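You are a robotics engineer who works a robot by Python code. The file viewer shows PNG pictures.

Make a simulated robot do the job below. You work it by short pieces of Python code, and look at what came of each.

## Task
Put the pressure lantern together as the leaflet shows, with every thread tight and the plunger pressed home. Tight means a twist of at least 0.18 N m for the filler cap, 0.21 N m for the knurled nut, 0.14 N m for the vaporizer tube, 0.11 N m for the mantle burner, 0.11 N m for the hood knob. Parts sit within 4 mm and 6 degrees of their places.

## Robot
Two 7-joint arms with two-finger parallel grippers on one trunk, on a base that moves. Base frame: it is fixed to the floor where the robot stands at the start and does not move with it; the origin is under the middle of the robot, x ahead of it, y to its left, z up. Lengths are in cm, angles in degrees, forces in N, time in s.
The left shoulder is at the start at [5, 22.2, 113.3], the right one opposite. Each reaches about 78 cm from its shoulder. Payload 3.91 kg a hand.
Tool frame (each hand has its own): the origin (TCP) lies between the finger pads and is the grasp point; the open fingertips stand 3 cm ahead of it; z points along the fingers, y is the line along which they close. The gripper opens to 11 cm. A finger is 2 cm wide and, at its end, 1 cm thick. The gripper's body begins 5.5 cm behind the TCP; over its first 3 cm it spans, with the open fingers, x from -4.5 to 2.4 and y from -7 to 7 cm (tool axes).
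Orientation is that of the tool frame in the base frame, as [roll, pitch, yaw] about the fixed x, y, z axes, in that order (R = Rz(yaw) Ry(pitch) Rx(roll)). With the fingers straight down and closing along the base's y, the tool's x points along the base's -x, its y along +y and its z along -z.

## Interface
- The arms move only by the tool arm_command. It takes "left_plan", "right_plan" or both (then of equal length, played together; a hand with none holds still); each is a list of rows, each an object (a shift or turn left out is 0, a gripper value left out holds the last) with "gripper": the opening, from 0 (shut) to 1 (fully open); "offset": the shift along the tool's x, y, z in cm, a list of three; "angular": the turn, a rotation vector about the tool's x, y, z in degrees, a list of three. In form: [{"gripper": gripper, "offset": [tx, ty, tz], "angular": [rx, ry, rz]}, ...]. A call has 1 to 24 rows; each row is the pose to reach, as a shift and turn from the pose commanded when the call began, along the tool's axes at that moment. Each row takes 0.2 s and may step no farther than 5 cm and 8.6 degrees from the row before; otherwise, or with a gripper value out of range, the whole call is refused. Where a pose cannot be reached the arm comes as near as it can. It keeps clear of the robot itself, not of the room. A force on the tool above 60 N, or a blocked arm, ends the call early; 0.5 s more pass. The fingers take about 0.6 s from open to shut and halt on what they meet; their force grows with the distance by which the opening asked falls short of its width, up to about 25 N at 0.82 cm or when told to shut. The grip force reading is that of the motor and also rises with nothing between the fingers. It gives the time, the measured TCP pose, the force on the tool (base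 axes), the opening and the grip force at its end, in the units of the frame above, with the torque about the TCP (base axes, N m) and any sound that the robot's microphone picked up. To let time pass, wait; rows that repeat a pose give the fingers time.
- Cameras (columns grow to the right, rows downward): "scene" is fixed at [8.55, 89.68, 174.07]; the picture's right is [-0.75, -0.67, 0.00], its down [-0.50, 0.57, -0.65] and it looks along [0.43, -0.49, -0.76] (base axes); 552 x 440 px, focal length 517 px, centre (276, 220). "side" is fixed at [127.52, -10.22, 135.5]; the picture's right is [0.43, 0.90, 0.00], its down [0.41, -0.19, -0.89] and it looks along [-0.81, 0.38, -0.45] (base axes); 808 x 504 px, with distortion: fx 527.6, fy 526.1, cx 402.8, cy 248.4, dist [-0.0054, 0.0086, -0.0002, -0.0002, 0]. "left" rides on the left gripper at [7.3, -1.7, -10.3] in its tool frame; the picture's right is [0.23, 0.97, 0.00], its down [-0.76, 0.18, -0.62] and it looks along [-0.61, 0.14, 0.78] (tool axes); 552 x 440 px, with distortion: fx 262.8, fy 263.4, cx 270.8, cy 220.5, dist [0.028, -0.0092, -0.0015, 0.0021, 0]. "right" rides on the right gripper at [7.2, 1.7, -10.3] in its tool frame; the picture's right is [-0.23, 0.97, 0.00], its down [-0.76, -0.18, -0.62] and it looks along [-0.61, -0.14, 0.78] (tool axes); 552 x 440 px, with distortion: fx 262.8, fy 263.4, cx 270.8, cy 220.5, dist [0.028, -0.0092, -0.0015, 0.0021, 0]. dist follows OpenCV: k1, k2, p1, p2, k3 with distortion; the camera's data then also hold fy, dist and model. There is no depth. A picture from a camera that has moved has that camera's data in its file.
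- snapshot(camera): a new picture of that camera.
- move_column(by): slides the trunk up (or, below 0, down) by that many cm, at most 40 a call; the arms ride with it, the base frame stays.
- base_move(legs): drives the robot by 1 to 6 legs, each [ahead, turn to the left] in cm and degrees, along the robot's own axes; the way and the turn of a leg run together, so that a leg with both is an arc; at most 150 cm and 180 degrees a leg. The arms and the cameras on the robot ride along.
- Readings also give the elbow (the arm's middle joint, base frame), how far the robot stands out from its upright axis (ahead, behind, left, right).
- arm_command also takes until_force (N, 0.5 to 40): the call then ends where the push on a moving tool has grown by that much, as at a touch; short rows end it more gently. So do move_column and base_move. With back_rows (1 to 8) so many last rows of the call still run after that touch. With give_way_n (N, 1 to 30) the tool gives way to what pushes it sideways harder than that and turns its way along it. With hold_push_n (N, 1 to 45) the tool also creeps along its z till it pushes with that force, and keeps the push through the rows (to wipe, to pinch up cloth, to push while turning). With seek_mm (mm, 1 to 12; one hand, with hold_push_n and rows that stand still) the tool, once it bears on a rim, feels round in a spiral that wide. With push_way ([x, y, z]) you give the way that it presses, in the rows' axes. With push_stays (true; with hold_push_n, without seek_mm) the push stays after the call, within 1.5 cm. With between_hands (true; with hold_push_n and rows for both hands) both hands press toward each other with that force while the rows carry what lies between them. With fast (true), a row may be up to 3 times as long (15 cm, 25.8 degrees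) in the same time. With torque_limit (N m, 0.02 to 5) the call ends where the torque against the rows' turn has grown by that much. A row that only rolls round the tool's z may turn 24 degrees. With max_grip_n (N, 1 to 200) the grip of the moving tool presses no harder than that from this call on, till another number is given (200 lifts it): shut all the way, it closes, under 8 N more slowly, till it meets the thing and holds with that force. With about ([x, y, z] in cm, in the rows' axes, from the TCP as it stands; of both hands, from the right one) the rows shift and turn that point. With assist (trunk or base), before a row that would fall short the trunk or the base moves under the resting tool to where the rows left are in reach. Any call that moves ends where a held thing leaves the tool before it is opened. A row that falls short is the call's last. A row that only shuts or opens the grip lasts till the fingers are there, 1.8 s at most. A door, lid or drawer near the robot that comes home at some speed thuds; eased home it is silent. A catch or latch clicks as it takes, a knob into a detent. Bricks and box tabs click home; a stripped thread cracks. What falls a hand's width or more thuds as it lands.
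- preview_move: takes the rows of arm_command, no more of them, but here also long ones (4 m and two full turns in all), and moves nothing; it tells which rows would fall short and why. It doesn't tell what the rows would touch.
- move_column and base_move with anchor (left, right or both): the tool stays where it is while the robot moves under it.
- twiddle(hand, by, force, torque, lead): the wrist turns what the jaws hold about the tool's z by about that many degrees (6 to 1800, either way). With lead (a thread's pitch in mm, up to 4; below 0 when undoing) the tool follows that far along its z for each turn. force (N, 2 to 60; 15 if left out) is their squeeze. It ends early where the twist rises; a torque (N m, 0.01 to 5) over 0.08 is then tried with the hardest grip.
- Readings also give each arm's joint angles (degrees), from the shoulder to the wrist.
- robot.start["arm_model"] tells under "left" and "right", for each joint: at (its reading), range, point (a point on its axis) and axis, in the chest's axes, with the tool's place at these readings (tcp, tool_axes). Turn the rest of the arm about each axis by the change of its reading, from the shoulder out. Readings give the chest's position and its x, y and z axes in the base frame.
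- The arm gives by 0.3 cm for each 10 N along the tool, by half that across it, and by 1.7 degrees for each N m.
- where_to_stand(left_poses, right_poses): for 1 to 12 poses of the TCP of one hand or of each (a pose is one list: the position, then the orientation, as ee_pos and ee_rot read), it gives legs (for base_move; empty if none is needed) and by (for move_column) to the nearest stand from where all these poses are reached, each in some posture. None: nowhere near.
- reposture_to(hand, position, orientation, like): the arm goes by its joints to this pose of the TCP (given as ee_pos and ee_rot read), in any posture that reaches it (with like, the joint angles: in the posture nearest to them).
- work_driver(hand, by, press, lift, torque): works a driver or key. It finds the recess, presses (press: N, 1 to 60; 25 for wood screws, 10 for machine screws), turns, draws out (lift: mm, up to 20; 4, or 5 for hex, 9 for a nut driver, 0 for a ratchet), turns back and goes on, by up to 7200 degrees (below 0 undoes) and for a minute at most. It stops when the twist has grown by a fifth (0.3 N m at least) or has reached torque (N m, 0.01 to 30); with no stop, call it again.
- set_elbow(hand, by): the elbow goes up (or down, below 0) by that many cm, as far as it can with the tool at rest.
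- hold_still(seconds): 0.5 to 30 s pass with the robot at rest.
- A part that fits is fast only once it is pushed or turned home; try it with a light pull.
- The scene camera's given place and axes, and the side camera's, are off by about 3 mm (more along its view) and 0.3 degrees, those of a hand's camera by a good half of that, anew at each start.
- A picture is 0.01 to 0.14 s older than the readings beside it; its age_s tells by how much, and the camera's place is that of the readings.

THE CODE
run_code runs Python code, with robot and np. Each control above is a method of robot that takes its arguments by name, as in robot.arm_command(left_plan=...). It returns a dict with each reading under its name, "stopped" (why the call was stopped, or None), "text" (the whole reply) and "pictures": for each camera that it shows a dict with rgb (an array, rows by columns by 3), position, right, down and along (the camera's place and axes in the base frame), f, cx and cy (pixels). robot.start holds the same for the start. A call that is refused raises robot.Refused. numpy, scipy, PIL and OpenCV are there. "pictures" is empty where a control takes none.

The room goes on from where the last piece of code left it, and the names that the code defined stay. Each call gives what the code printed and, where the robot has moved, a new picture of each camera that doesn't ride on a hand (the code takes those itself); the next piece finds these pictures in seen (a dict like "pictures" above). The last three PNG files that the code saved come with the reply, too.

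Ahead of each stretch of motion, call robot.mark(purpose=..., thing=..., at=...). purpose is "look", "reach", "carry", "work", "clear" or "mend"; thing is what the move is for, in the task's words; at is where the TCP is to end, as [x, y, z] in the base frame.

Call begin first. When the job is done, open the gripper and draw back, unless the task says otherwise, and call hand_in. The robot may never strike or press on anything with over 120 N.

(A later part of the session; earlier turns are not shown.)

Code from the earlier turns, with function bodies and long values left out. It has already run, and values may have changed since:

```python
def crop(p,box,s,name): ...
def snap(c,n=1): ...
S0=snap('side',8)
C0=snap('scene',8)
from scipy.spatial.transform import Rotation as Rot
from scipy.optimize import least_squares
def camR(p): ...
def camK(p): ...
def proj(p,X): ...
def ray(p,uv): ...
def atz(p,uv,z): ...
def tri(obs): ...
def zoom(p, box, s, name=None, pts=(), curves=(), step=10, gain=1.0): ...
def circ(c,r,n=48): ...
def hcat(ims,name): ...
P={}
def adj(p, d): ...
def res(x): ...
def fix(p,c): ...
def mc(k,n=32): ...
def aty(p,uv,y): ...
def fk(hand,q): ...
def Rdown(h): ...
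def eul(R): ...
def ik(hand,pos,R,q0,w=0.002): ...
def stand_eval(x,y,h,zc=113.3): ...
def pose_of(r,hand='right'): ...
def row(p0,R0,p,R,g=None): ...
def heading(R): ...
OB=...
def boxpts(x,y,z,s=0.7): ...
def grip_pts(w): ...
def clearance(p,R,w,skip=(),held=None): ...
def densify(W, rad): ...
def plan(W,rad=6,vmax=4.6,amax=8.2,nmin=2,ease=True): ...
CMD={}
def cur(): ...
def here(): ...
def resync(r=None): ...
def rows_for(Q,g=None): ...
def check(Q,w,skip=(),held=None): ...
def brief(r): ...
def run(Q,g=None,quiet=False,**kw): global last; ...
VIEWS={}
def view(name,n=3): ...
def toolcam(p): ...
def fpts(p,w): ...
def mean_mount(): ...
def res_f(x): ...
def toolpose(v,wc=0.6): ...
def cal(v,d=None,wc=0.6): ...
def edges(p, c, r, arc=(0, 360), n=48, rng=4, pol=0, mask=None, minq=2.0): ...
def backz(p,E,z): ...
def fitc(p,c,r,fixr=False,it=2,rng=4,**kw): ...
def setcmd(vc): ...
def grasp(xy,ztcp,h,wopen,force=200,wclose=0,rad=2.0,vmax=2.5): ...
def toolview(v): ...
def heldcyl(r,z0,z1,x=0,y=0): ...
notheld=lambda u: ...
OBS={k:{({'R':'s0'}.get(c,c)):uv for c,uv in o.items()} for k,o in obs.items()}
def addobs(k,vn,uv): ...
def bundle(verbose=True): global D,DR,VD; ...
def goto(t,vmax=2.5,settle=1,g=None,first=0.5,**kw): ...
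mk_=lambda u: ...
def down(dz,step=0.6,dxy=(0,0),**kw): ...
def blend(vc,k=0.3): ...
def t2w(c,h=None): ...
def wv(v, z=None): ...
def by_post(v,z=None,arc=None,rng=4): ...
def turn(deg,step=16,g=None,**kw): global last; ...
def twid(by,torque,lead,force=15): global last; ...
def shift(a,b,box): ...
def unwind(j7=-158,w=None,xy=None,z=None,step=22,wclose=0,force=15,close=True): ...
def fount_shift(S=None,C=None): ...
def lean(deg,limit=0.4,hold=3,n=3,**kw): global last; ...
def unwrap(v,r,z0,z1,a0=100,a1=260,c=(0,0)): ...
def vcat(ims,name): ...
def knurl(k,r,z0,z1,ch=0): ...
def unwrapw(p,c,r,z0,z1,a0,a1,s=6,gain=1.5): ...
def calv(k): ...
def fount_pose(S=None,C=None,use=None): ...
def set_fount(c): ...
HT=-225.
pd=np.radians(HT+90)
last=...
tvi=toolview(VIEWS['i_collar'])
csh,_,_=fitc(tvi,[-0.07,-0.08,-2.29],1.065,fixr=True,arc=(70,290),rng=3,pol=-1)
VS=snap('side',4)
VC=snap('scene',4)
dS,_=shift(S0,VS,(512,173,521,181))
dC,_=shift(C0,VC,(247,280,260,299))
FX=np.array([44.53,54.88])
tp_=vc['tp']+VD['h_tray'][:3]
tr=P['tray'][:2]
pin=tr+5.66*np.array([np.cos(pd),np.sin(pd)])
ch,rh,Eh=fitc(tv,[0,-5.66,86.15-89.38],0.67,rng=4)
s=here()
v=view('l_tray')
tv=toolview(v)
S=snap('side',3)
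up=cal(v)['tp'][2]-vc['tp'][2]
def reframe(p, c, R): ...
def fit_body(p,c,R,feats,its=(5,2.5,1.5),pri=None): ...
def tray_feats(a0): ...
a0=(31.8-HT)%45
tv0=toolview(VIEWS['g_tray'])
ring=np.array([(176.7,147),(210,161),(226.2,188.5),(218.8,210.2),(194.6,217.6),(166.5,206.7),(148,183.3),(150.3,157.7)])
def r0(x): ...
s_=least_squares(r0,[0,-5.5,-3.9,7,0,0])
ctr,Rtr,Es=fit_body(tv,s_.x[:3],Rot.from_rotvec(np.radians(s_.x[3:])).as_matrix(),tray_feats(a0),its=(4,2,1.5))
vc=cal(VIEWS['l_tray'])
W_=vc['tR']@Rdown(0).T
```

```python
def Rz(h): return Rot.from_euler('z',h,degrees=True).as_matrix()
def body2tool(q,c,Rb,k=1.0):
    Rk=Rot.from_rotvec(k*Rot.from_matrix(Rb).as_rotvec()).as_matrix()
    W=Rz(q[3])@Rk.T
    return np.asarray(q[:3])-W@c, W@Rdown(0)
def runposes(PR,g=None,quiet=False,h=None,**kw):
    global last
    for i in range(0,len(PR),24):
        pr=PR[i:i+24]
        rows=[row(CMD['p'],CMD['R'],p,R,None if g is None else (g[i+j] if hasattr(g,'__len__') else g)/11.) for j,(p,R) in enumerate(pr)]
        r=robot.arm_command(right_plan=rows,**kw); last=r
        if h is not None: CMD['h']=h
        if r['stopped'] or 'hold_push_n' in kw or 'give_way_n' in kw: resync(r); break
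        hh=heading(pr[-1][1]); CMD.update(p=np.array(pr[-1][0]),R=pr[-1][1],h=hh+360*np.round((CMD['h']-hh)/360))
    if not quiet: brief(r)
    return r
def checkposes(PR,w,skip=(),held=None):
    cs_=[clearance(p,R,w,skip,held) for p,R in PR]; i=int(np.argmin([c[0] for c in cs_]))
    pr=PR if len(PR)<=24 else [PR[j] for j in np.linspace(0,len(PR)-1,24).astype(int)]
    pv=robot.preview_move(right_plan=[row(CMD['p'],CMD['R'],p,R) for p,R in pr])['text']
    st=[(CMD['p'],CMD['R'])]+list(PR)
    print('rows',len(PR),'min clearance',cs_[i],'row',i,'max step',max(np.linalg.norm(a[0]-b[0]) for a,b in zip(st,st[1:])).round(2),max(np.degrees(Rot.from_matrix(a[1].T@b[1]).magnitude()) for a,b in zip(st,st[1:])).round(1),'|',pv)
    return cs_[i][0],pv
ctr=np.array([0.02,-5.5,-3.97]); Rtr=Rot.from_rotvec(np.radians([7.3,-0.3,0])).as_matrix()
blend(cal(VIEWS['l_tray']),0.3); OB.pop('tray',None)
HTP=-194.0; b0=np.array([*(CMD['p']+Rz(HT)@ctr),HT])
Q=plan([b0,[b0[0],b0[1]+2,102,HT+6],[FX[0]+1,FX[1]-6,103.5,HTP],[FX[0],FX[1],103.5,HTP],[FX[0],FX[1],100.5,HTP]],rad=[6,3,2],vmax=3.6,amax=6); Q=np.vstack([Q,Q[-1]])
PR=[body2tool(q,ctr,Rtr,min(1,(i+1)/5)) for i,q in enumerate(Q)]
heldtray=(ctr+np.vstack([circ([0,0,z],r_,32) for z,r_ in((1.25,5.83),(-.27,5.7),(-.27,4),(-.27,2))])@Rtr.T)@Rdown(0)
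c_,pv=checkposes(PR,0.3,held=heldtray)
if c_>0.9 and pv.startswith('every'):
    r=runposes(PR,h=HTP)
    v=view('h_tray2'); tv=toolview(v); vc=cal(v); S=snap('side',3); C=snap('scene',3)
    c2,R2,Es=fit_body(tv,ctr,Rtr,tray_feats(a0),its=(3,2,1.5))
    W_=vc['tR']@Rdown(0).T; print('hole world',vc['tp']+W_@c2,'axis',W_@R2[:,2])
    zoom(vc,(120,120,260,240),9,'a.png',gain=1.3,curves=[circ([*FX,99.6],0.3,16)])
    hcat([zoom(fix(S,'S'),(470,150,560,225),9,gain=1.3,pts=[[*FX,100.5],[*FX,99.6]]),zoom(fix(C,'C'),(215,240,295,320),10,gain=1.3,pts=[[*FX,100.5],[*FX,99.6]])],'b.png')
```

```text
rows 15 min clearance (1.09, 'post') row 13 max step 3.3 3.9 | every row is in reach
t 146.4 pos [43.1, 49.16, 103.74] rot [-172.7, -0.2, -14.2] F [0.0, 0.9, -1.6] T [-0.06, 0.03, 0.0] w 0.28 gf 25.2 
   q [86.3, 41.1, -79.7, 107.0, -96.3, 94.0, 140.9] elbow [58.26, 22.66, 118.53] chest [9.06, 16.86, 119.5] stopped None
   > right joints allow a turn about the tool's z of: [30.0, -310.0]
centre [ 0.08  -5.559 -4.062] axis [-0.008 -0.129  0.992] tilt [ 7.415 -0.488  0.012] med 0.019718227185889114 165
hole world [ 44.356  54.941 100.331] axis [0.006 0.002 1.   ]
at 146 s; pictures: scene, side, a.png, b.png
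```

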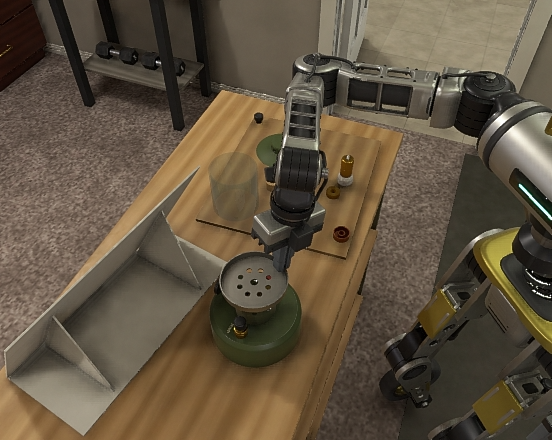

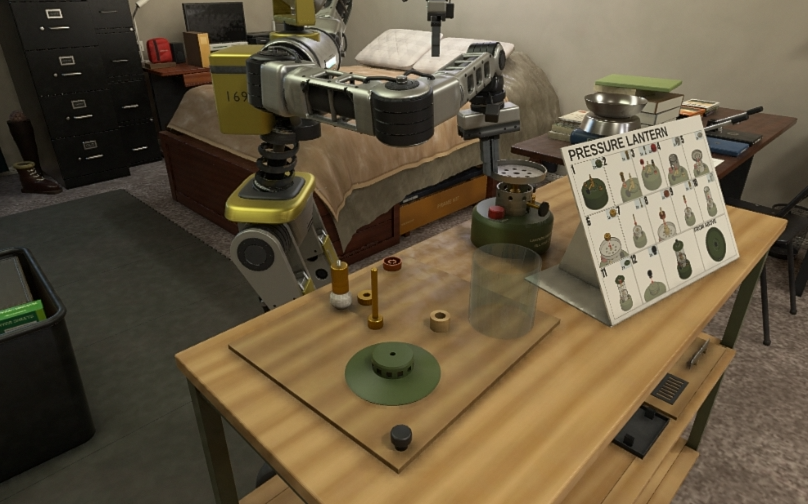

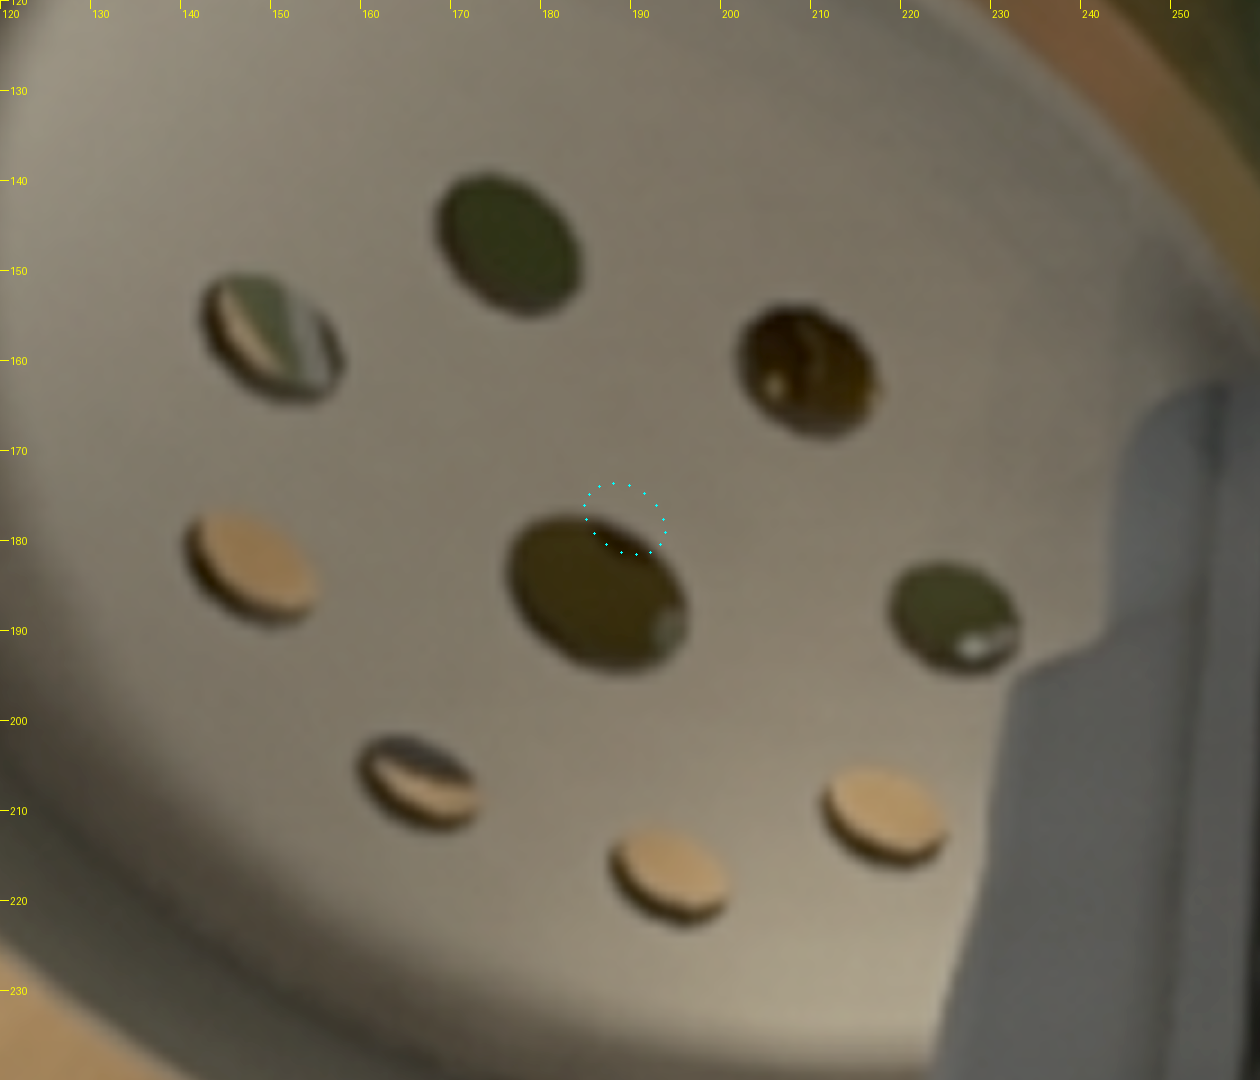

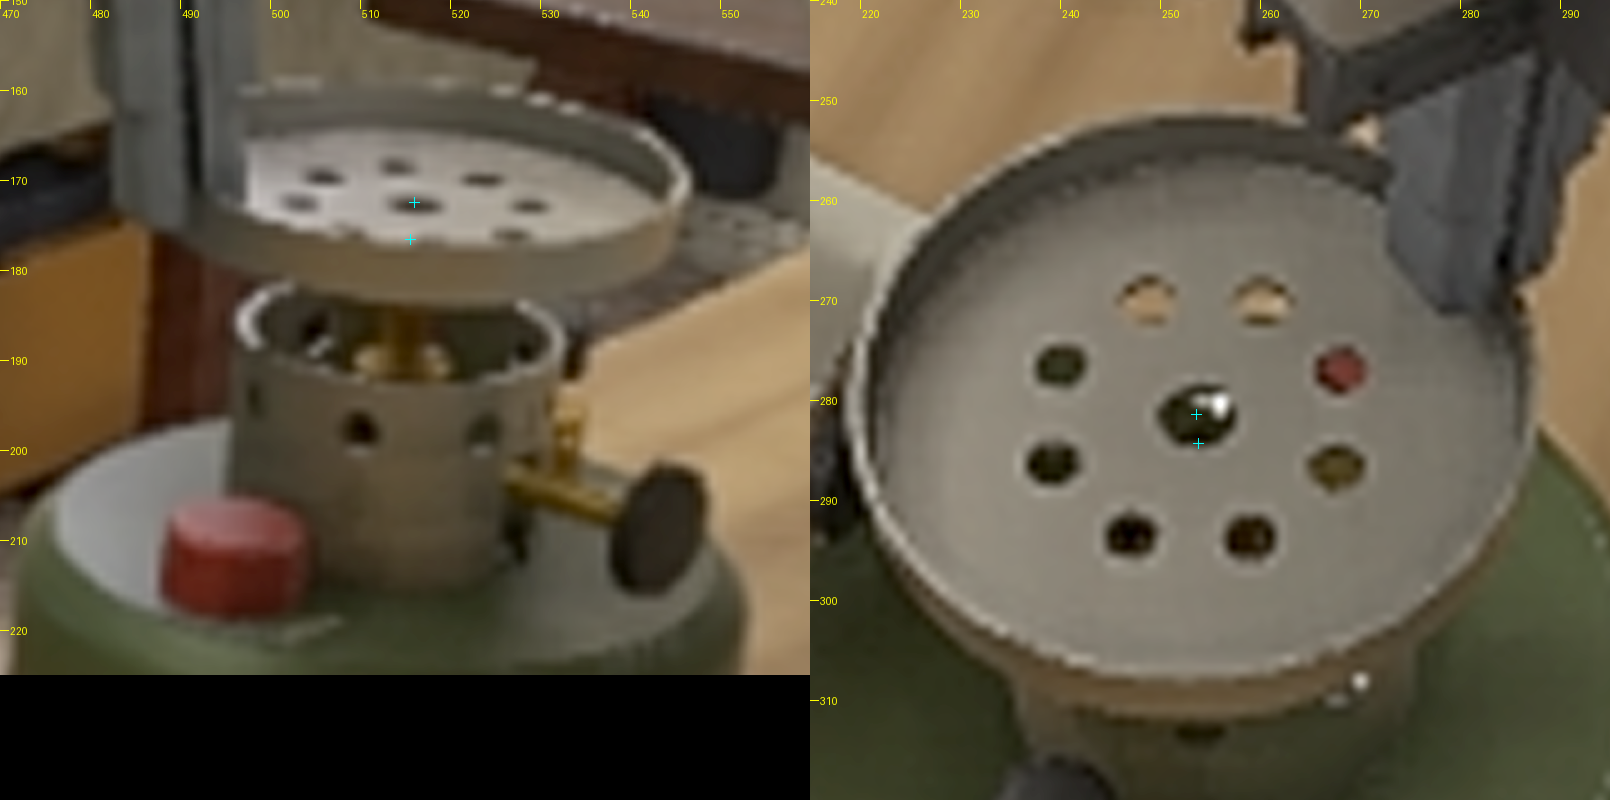

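```python
def shiftrun(d,step=0.4,settle=1,lat_first=True,**kw):
    d=np.array(d,float); N=max(1,int(np.ceil(np.linalg.norm(d)/step)))
    PR=[(CMD['p']+np.array([d[0],d[1],d[2]*(i+1)/N] if lat_first else d*(i+1)/N),CMD['R']) for i in range(N)]
    return runposes(PR+[PR[-1]]*settle,**kw)
r=shiftrun([0.03,0,-1.35],until_force=2.5)
v=view('h_tray3'); tv=toolview(v); vc=cal(v); S=snap('side',3); C=snap('scene',3)
zoom(vc,(150,150,230,220),14,'a.png',gain=1.5,curves=[circ([*FX,99.6],0.3,16)])
hcat([zoom(fix(S,'S'),(500,165,535,190),20,gain=1.3,pts=[[*FX,99.1],[*FX,99.6]]),zoom(fix(C,'C'),(238,270,270,300),20,gain=1.3,pts=[[*FX,99.1],[*FX,99.6]])],'b.png')
```

```text
t 147.6 pos [43.08, 49.18, 102.37] rot [-172.7, -0.2, -14.2] F [1.1, -0.3, -1.6] T [-0.05, -0.01, 0.0] w 0.28 gf 25.1 
   q [84.9, 41.3, -80.5, 107.0, -97.8, 92.7, 140.8] elbow [57.95, 22.79, 117.97] chest [9.05, 16.87, 119.5] stopped None
   > right joints allow a turn about the tool's z of: [30.0, -310.0]
at 148 s; pictures: scene, side, a.png, b.png
```

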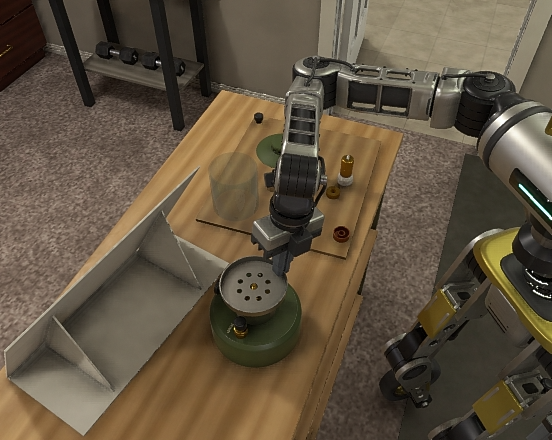

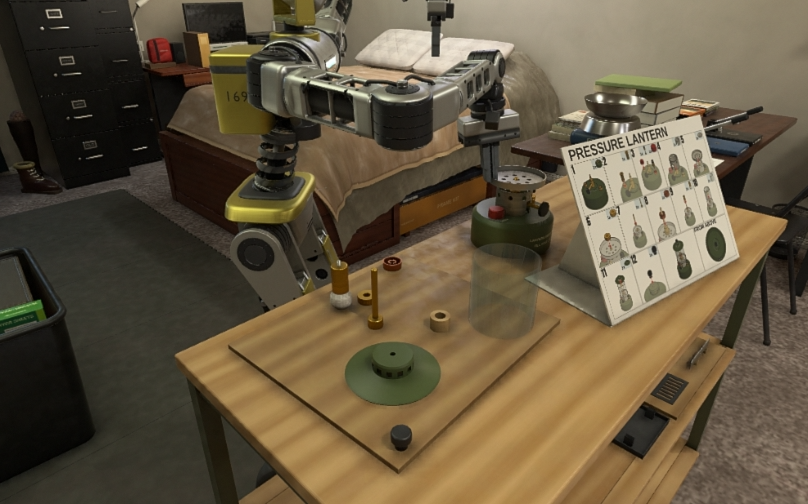

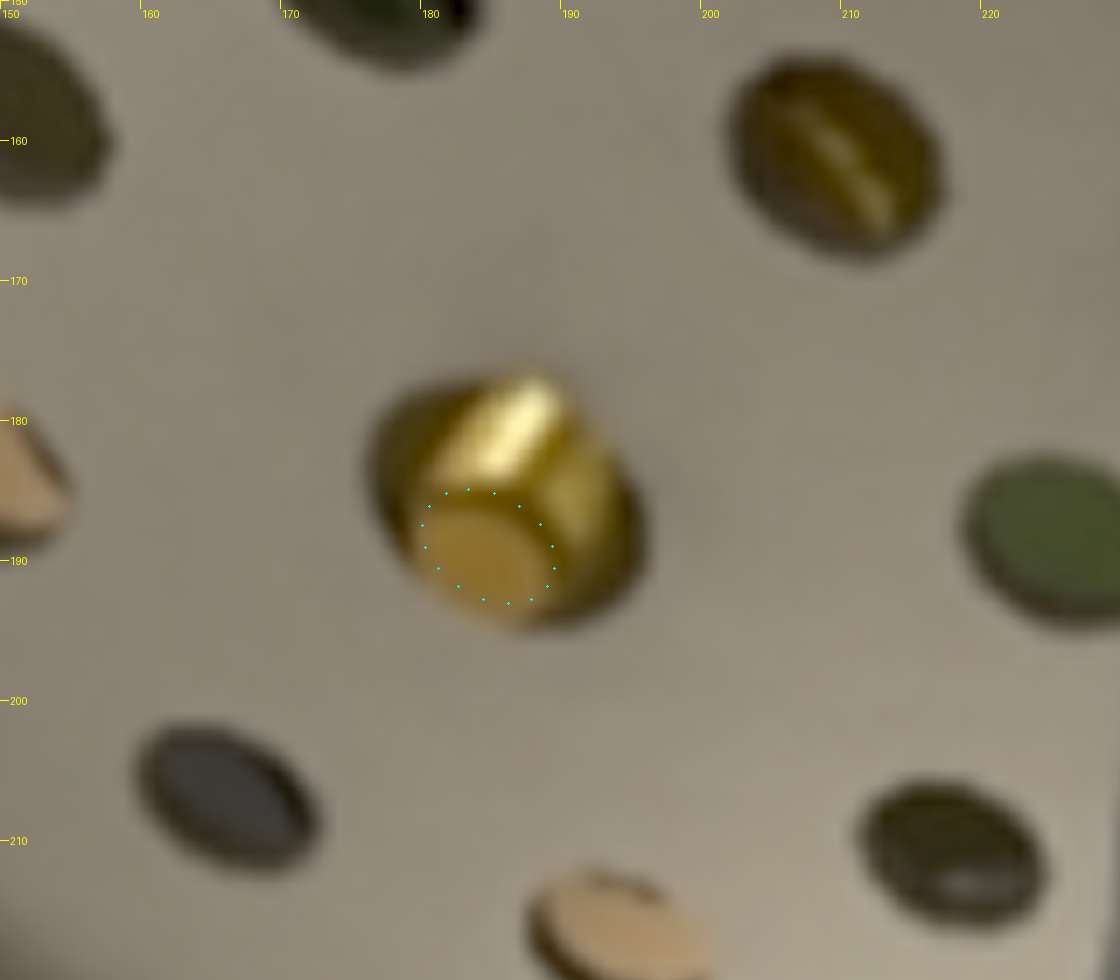

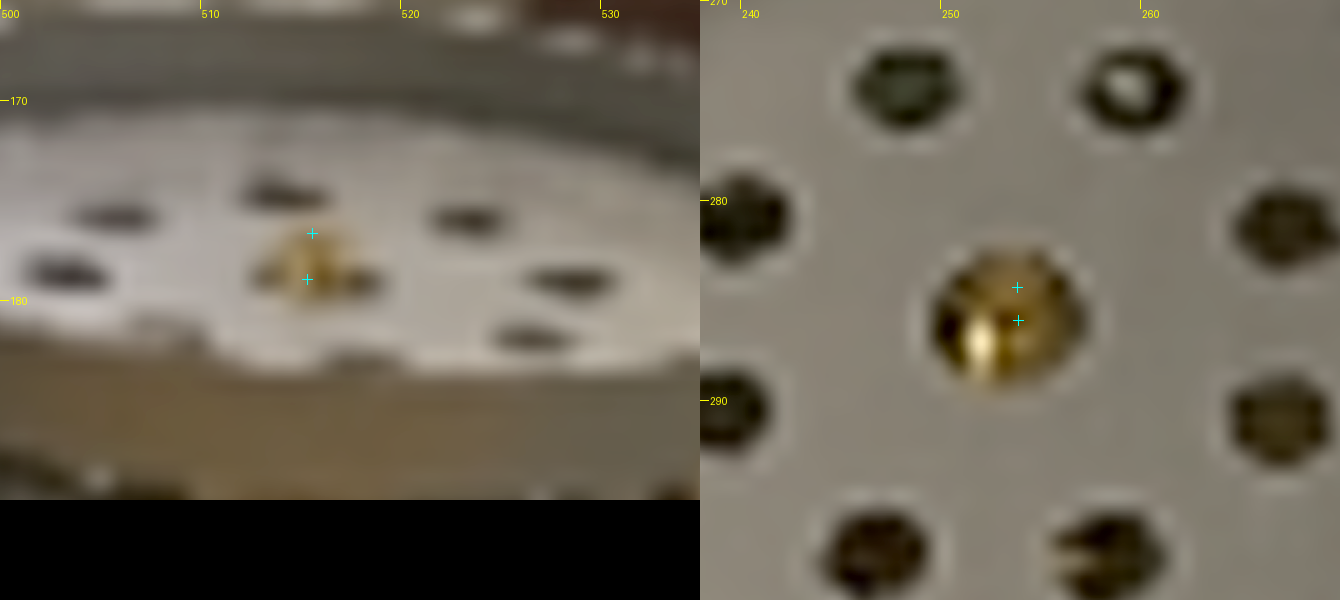

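```python
r=shiftrun([-0.04,-0.07,-1.8],step=0.25,until_force=3.5)
v=view('i_tray'); tv=toolview(v); vc=cal(v); S=snap('side',3); C=snap('scene',3)
c2,R2,Es=fit_body(tv,ctr,Rtr,tray_feats(a0)[1:],its=(3,2,1.5))
W_=vc['tR']@Rdown(0).T; print('hole world',vc['tp']+W_@c2,'axis',W_@R2[:,2])
zoom(vc,(140,140,240,240),9,'a.png',gain=1.5,curves=[circ([*FX,99.6],0.3,16)])
hcat([zoom(fix(S,'S'),(470,155,560,225),9,gain=1.3,curves=[circ([*FX,98.97],5.83)]),zoom(fix(C,'C'),(215,245,295,325),10,gain=1.3,curves=[circ([*FX,98.97],5.83)])],'b.png')
```

```text
t 149.9 pos [43.04, 49.07, 100.92] rot [-172.6, -0.4, -14.3] F [-0.1, 0.1, 0.6] T [-0.04, -0.01, -0.02] w 0.27 gf 25.2 
   q [83.3, 41.4, -81.2, 107.4, -99.5, 91.3, 141.0] elbow [57.99, 22.84, 117.0] chest [9.04, 16.85, 119.5] stopped stopped in row 9 (right hand): the force on the tool changed by as much as was asked; the commanded pose now lies on the row's line, as far along as the tool got
   > right joints allow a turn about the tool's z of: [30.0, -310.0]
   > stopped in row 9 (right hand): the force on the tool changed by as much as was asked; the commanded pose now lies on the row's line, as far along as the tool got
centre [ 0.089 -5.566 -4.037] axis [-0.006 -0.124  0.992] tilt [ 7.133 -0.372  0.005] med 0.02589067847487475 141
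hole world [44.392 54.897 97.603] axis [ 0.    -0.004  1.   ]
at 150 s; pictures: scene, side, a.png, b.png
```

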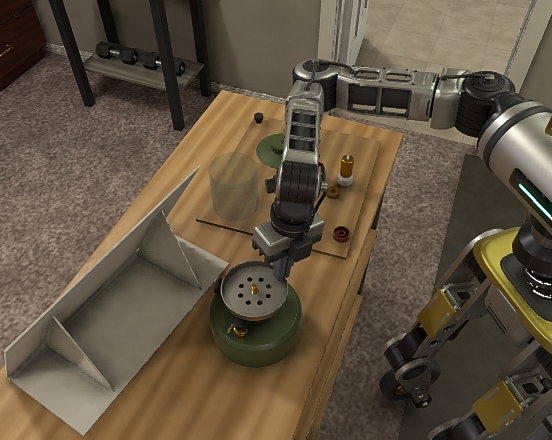

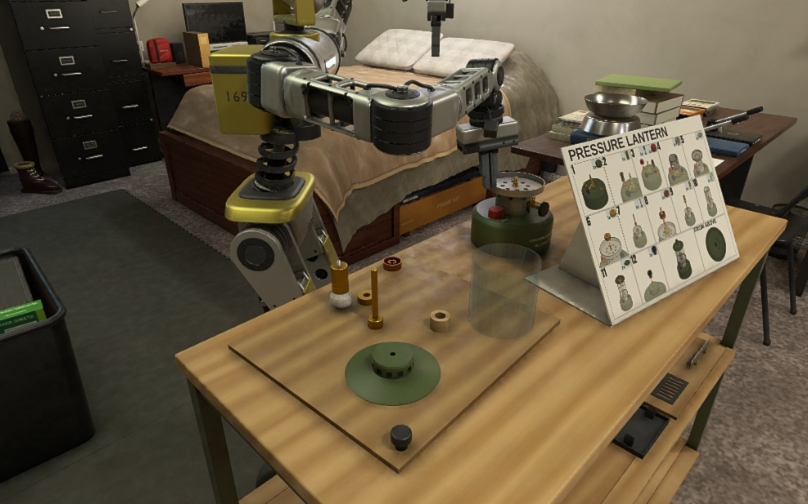

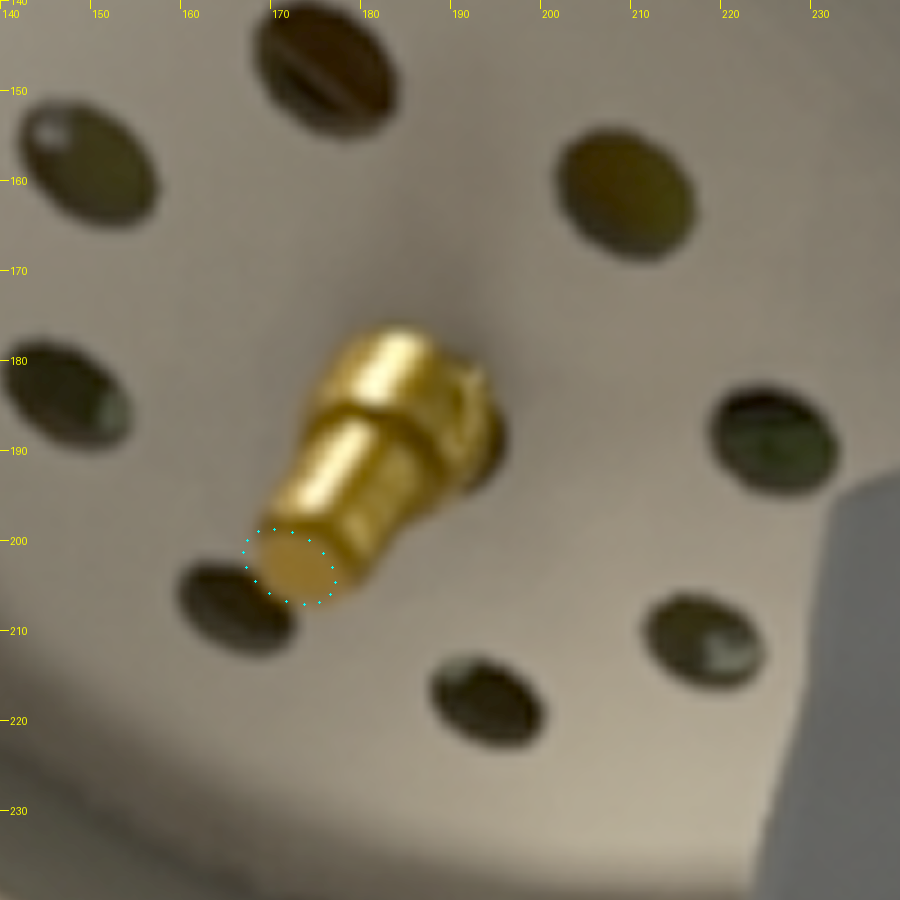

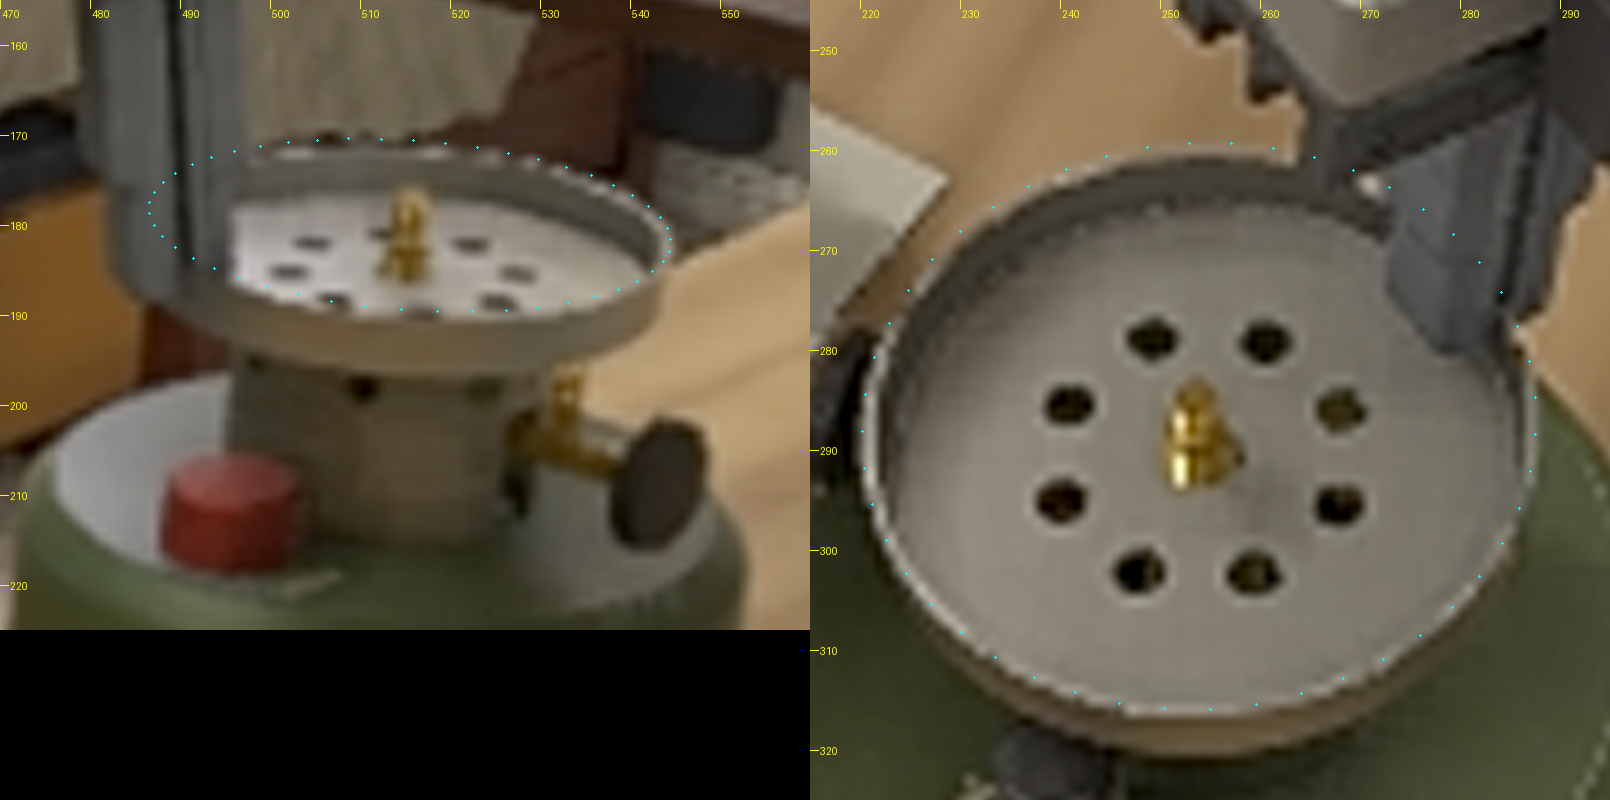

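```python
OB['trayin']=(*FX,5.83,98.9); OB['vap']=(*P['vap'][:2],0.5,96.2); OB['burner']=(*P['burner'][:2],1.45,93.95); OB['burnerstud']=(*P['burner'][:2],0.33,95.0); OB['mantle']=(*P['burner'][:2],1.85,89.2)
HN=-245.; nu=P['nut']; s=here(); s[3]=HTP
Q=plan([s,[s[0]-0.1,s[1]-0.5,106,HTP-3],[53,30,105,-228],[nu[0],nu[1],103,HN],[nu[0],nu[1],94,HN]],rad=[3,8,4],amax=7); Q=np.vstack([Q,Q[-1]])
PR=[body2tool(q,np.zeros(3),Rtr,np.clip(1-(i-1)/5,0,1)) for i,q in enumerate(Q)]
g=np.interp(np.arange(len(Q)),[0,2,7,30],[1.4,1.4,4.8,4.8])
c_,pv=checkposes(PR[1:],4.8)
if c_>0.9 and pv.startswith('every'):
    robot.mark(purpose='clear',thing='globe tray',at=[s[0],s[1],106])
    r=robot.arm_command(right_plan=[{'gripper':1.4/11}]); last=r
    robot.mark(purpose='reach',thing='knurled nut',at=[nu[0],nu[1],89.25])
    r=runposes(PR,g=g,h=HN)
    v=view('h_nut'); vc=cal(v); print(vc['tp'],eul(vc['tR']),CMD['p'])
    zoom(vc,(100,0,450,260),4,'b.png',gain=1.2,step=50,curves=[circ(nu,1.65),circ(nu,0.64,16)])
    S=snap('side',3); C=snap('scene',3); print(fount_pose(S,C,use=('valveS','textS','valveC','pumptextC','rimC')))
    hcat([zoom(fix(S,'S'),(470,155,560,225),9,gain=1.3,curves=[circ([*FX,98.87],5.83)]),zoom(fix(C,'C'),(215,245,295,325),10,gain=1.3,curves=[circ([*FX,98.87],5.83)])],'a.png')
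```

```text
rows 12 min clearance (1.74, 'burner') row 10 max step 5.38 6.6 | every row is in reach
t 153.4 pos [54.8, 17.61, 93.89] rot [179.9, 0.2, -64.8] F [0.1, -0.2, 1.0] T [0.05, -0.01, -0.01] w 4.81 gf 0.0 
   q [75.3, 109.6, -94.9, 135.5, -100.0, 73.2, 153.7] elbow [52.44, -9.8, 121.24] chest [9.04, 16.86, 119.54] stopped None
   > right joints allow a turn about the tool's z of: [20.0, -320.0]
[54.811 17.594 93.914] [179.876   0.253 -64.753] [54.796 17.551 94.   ]
['valveS', 'textS', 'pumptextC', 'rimC'] shift [-0.281  0.112 -0.825] res [ 0.022 -0.    -0.19  -0.029  0.017  0.151 -0.176 -0.166 -0.008]
(array([44.563, 54.973]), np.float64(-0.825380164163446))
at 153 s; pictures: scene, side, b.png, a.png
```

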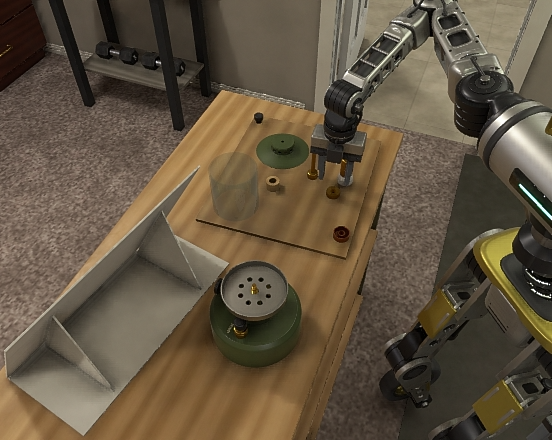

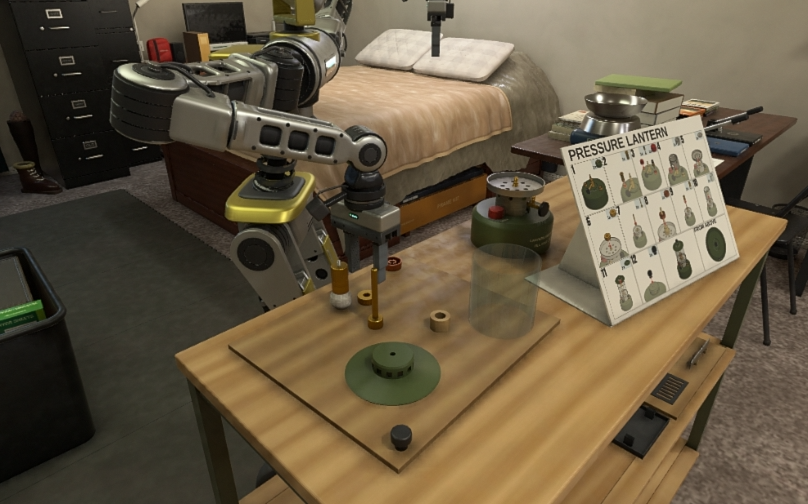

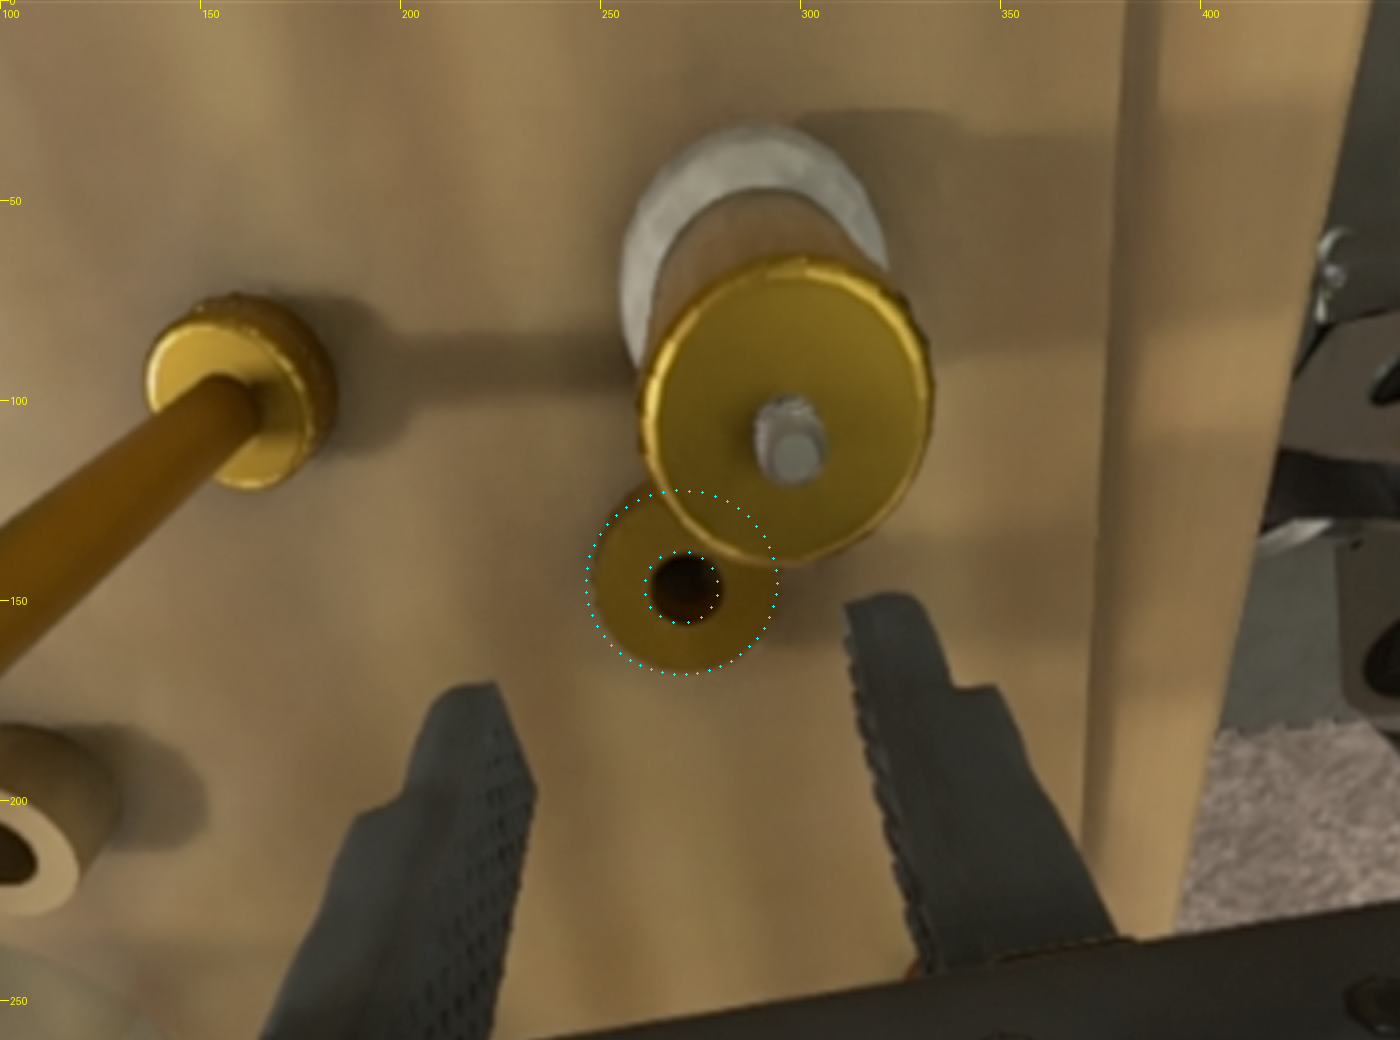

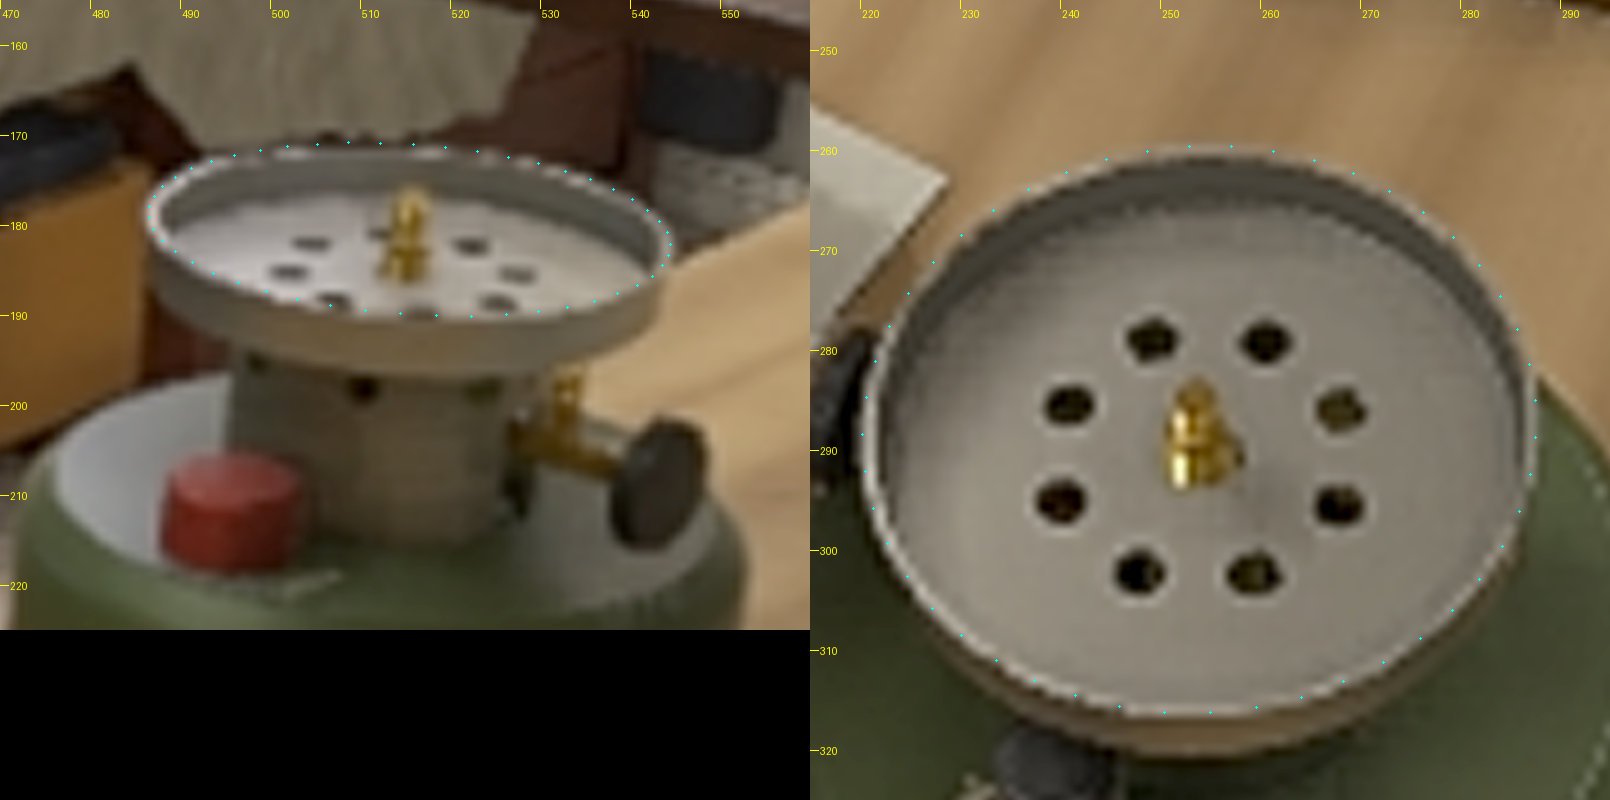

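```python
tv=toolview(v)
cn_,rn_,En_=fitc(tv,[0,0,87.02-93.92],0.64,rng=3,pol=1); co_,ro_,_=fitc(tv,cn_,1.62,rng=2.5,arc=(-140,80))
tgt=vc['tp']+vc['tR']@Rdown(0).T@cn_; print(tgt); blend(vc,0.5)
r=goto([tgt[0],tgt[1],89.27,HN],vmax=1.5,g=4.8,until_force=3)
v=view('p_nut'); vc=cal(v); tv=toolview(v); print(vc['tp'],eul(vc['tR']),CMD['p'])
cn2,rn2,En_=fitc(tv,[0,0,87.02-89.25],0.64,rng=3,pol=1); co2,ro2,Eo=fitc(tv,cn2,1.62,rng=2.5,arc=(-140,80))
zoom(tv,(200,110,340,240),7,'a.png',gain=1.5,pts=list(En_)+list(Eo))
```

```text
centre [-0.015  0.094 -6.9  ] r 0.642 n 48 med 0.007
centre [-0.097  0.106 -6.9  ] r 1.648 n 48 med 0.016
[54.705 17.561 87.014]
t 155.6 pos [54.77, 17.68, 89.23] rot [-180.0, 0.2, -64.8] F [0.2, 0.7, -1.0] T [0.01, 0.02, 0.0] w 4.81 gf 0.1 
   q [70.7, 105.2, -101.4, 132.2, -107.3, 64.4, 156.9] elbow [54.04, -8.04, 121.08] chest [9.06, 16.86, 119.54] stopped None
   > right joints allow a turn about the tool's z of: [10.0, -330.0]
[54.668 17.659 89.318] [179.972   0.23  -64.773] [54.705 17.561 89.27 ]
centre [-0.387  1.174 -2.23 ] r 1.538 n 22 med 0.043
centre [-0.501  1.189 -2.23 ] r 1.693 n 31 med 0.026
at 156 s; pictures: scene, side, a.png
```

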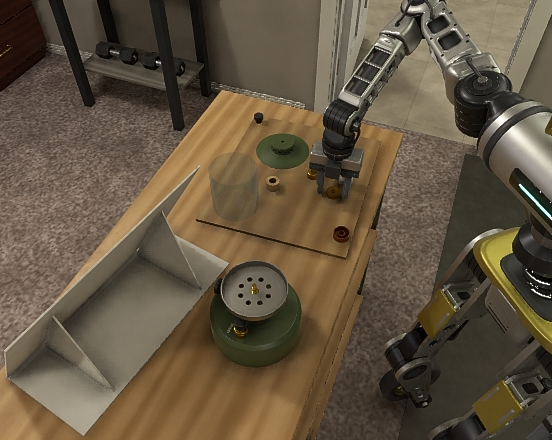

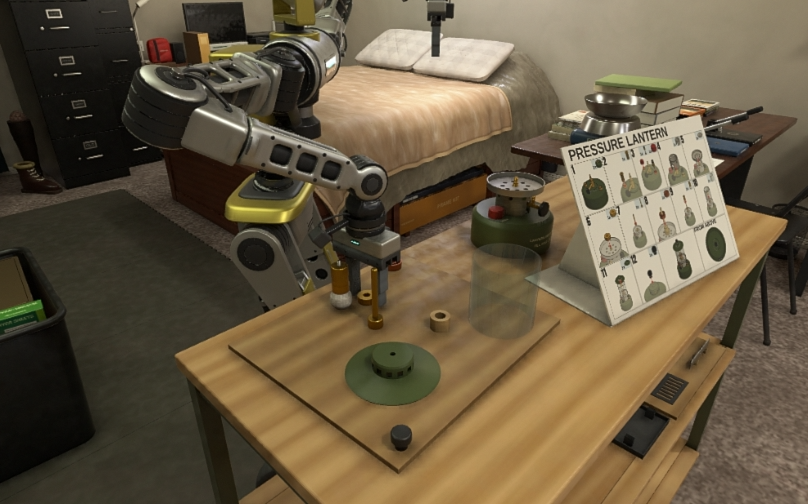

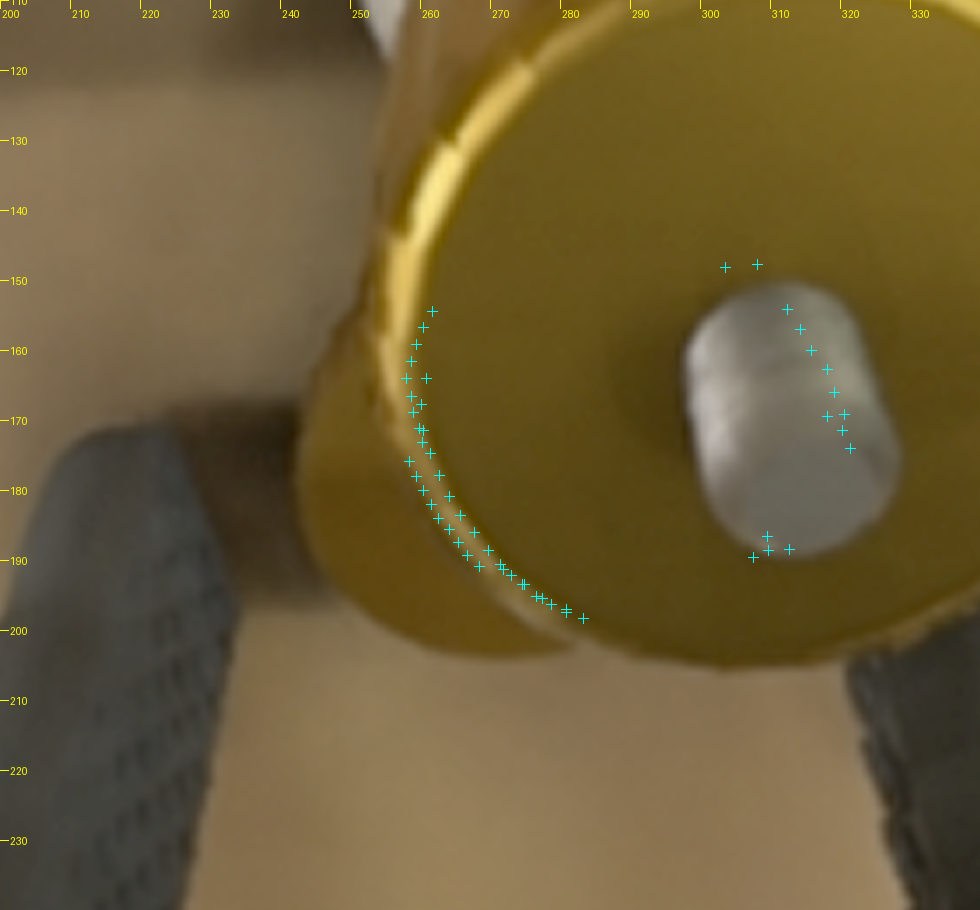

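```python
ht=calv('h_tray'); _,rno,_=fitc(ht,P['nut'],1.62,rng=3,arc=(40,220))
co2,ro2,Eo=fitc(tv,[0,0.05,87.02-89.27],rno,fixr=True,rng=3,arc=(-125,5))
zoom(tv,(220,130,320,220),8,'a.png',gain=1.5,pts=list(Eo))
```

```text
centre [54.796 17.541 87.014] r 1.594 n 48 med 0.005
centre [-0.091  0.081 -2.25 ] r 1.594 n 48 med 0.007
at 156 s; pictures: a.png
```

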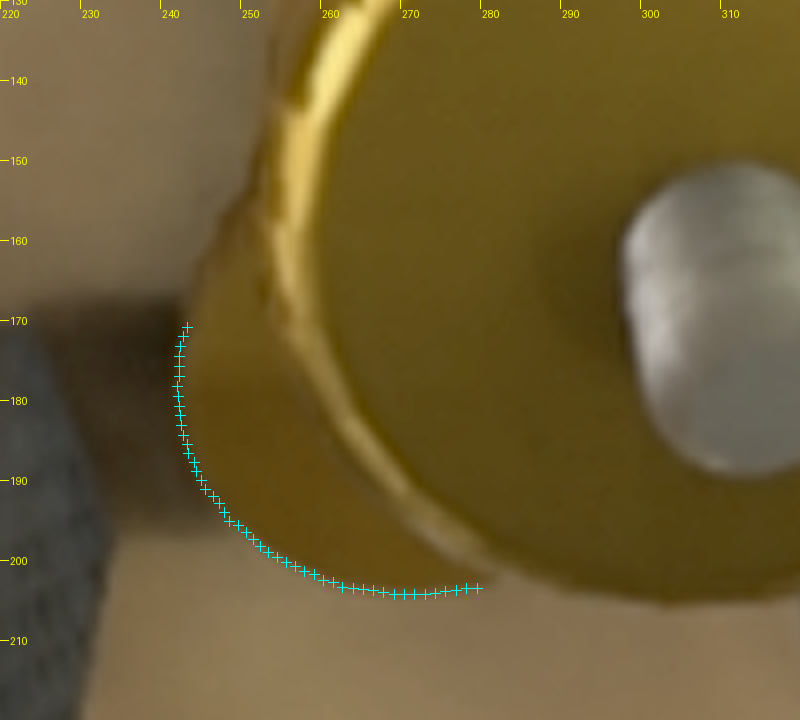

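```python
s=here(); s[:3]+=t2w([-0.09,0.07,0])
r=run([s,s,s],g=[4.2,4.2,0],max_grip_n=200)
OB.pop('nut',None); blend(cal(view('g_nut',1)),0.3); s=here()
HS=88.
robot.mark(purpose='carry',thing='knurled nut',at=[FX[0],FX[1],101.0])
ok=2.9<r['right_gripper_width']<3.3
W=[s,[s[0],s[1],98,HN],[s[0],s[1]+1,105,HN+15],[51,38,107.5,-60],[FX[0],FX[1],108,HS],[FX[0],FX[1],106,HS]]
Q=plan(W,rad=[2,4,8,1.5],amax=20); Q=np.vstack([Q,Q[-1]])
c_,pv=check(Q[1:],3.1,held=heldcyl(1.6,2.2,3.4))
if ok and c_>0.9 and pv.startswith('every'):
    try: r=run(Q); print('quick roll accepted')
    except robot.Refused as e: print('refused',e)
```

```text
t 156.6 pos [54.76, 17.5, 89.27] rot [-179.8, -0.3, -65.1] F [-0.2, -0.2, 0.2] T [0.0, 0.03, 0.0] w 3.05 gf 25.2 
   q [70.5, 105.2, -101.4, 132.6, -108.0, 64.8, 157.9] elbow [54.04, -8.04, 121.08] chest [9.05, 16.86, 119.54] stopped None
   > right joints allow a turn about the tool's z of: [10.0, -330.0]
rows 21 min clearance (1.53, 'burner') at [  54.686   17.475   95.434 -245.011] | right hand would fall short: row 12, 13, 14, 15, 16, 17, 18, 19, 20, 21 (row 12: joint 2, 7 at its end (1 is at the shoulder); short by 1.2 cm and 148.0 degrees; another posture of the arm reaches the last pose; with assist the robot looks for a place from which the rows are in reach)
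at 157 s; pictures: scene, side
```

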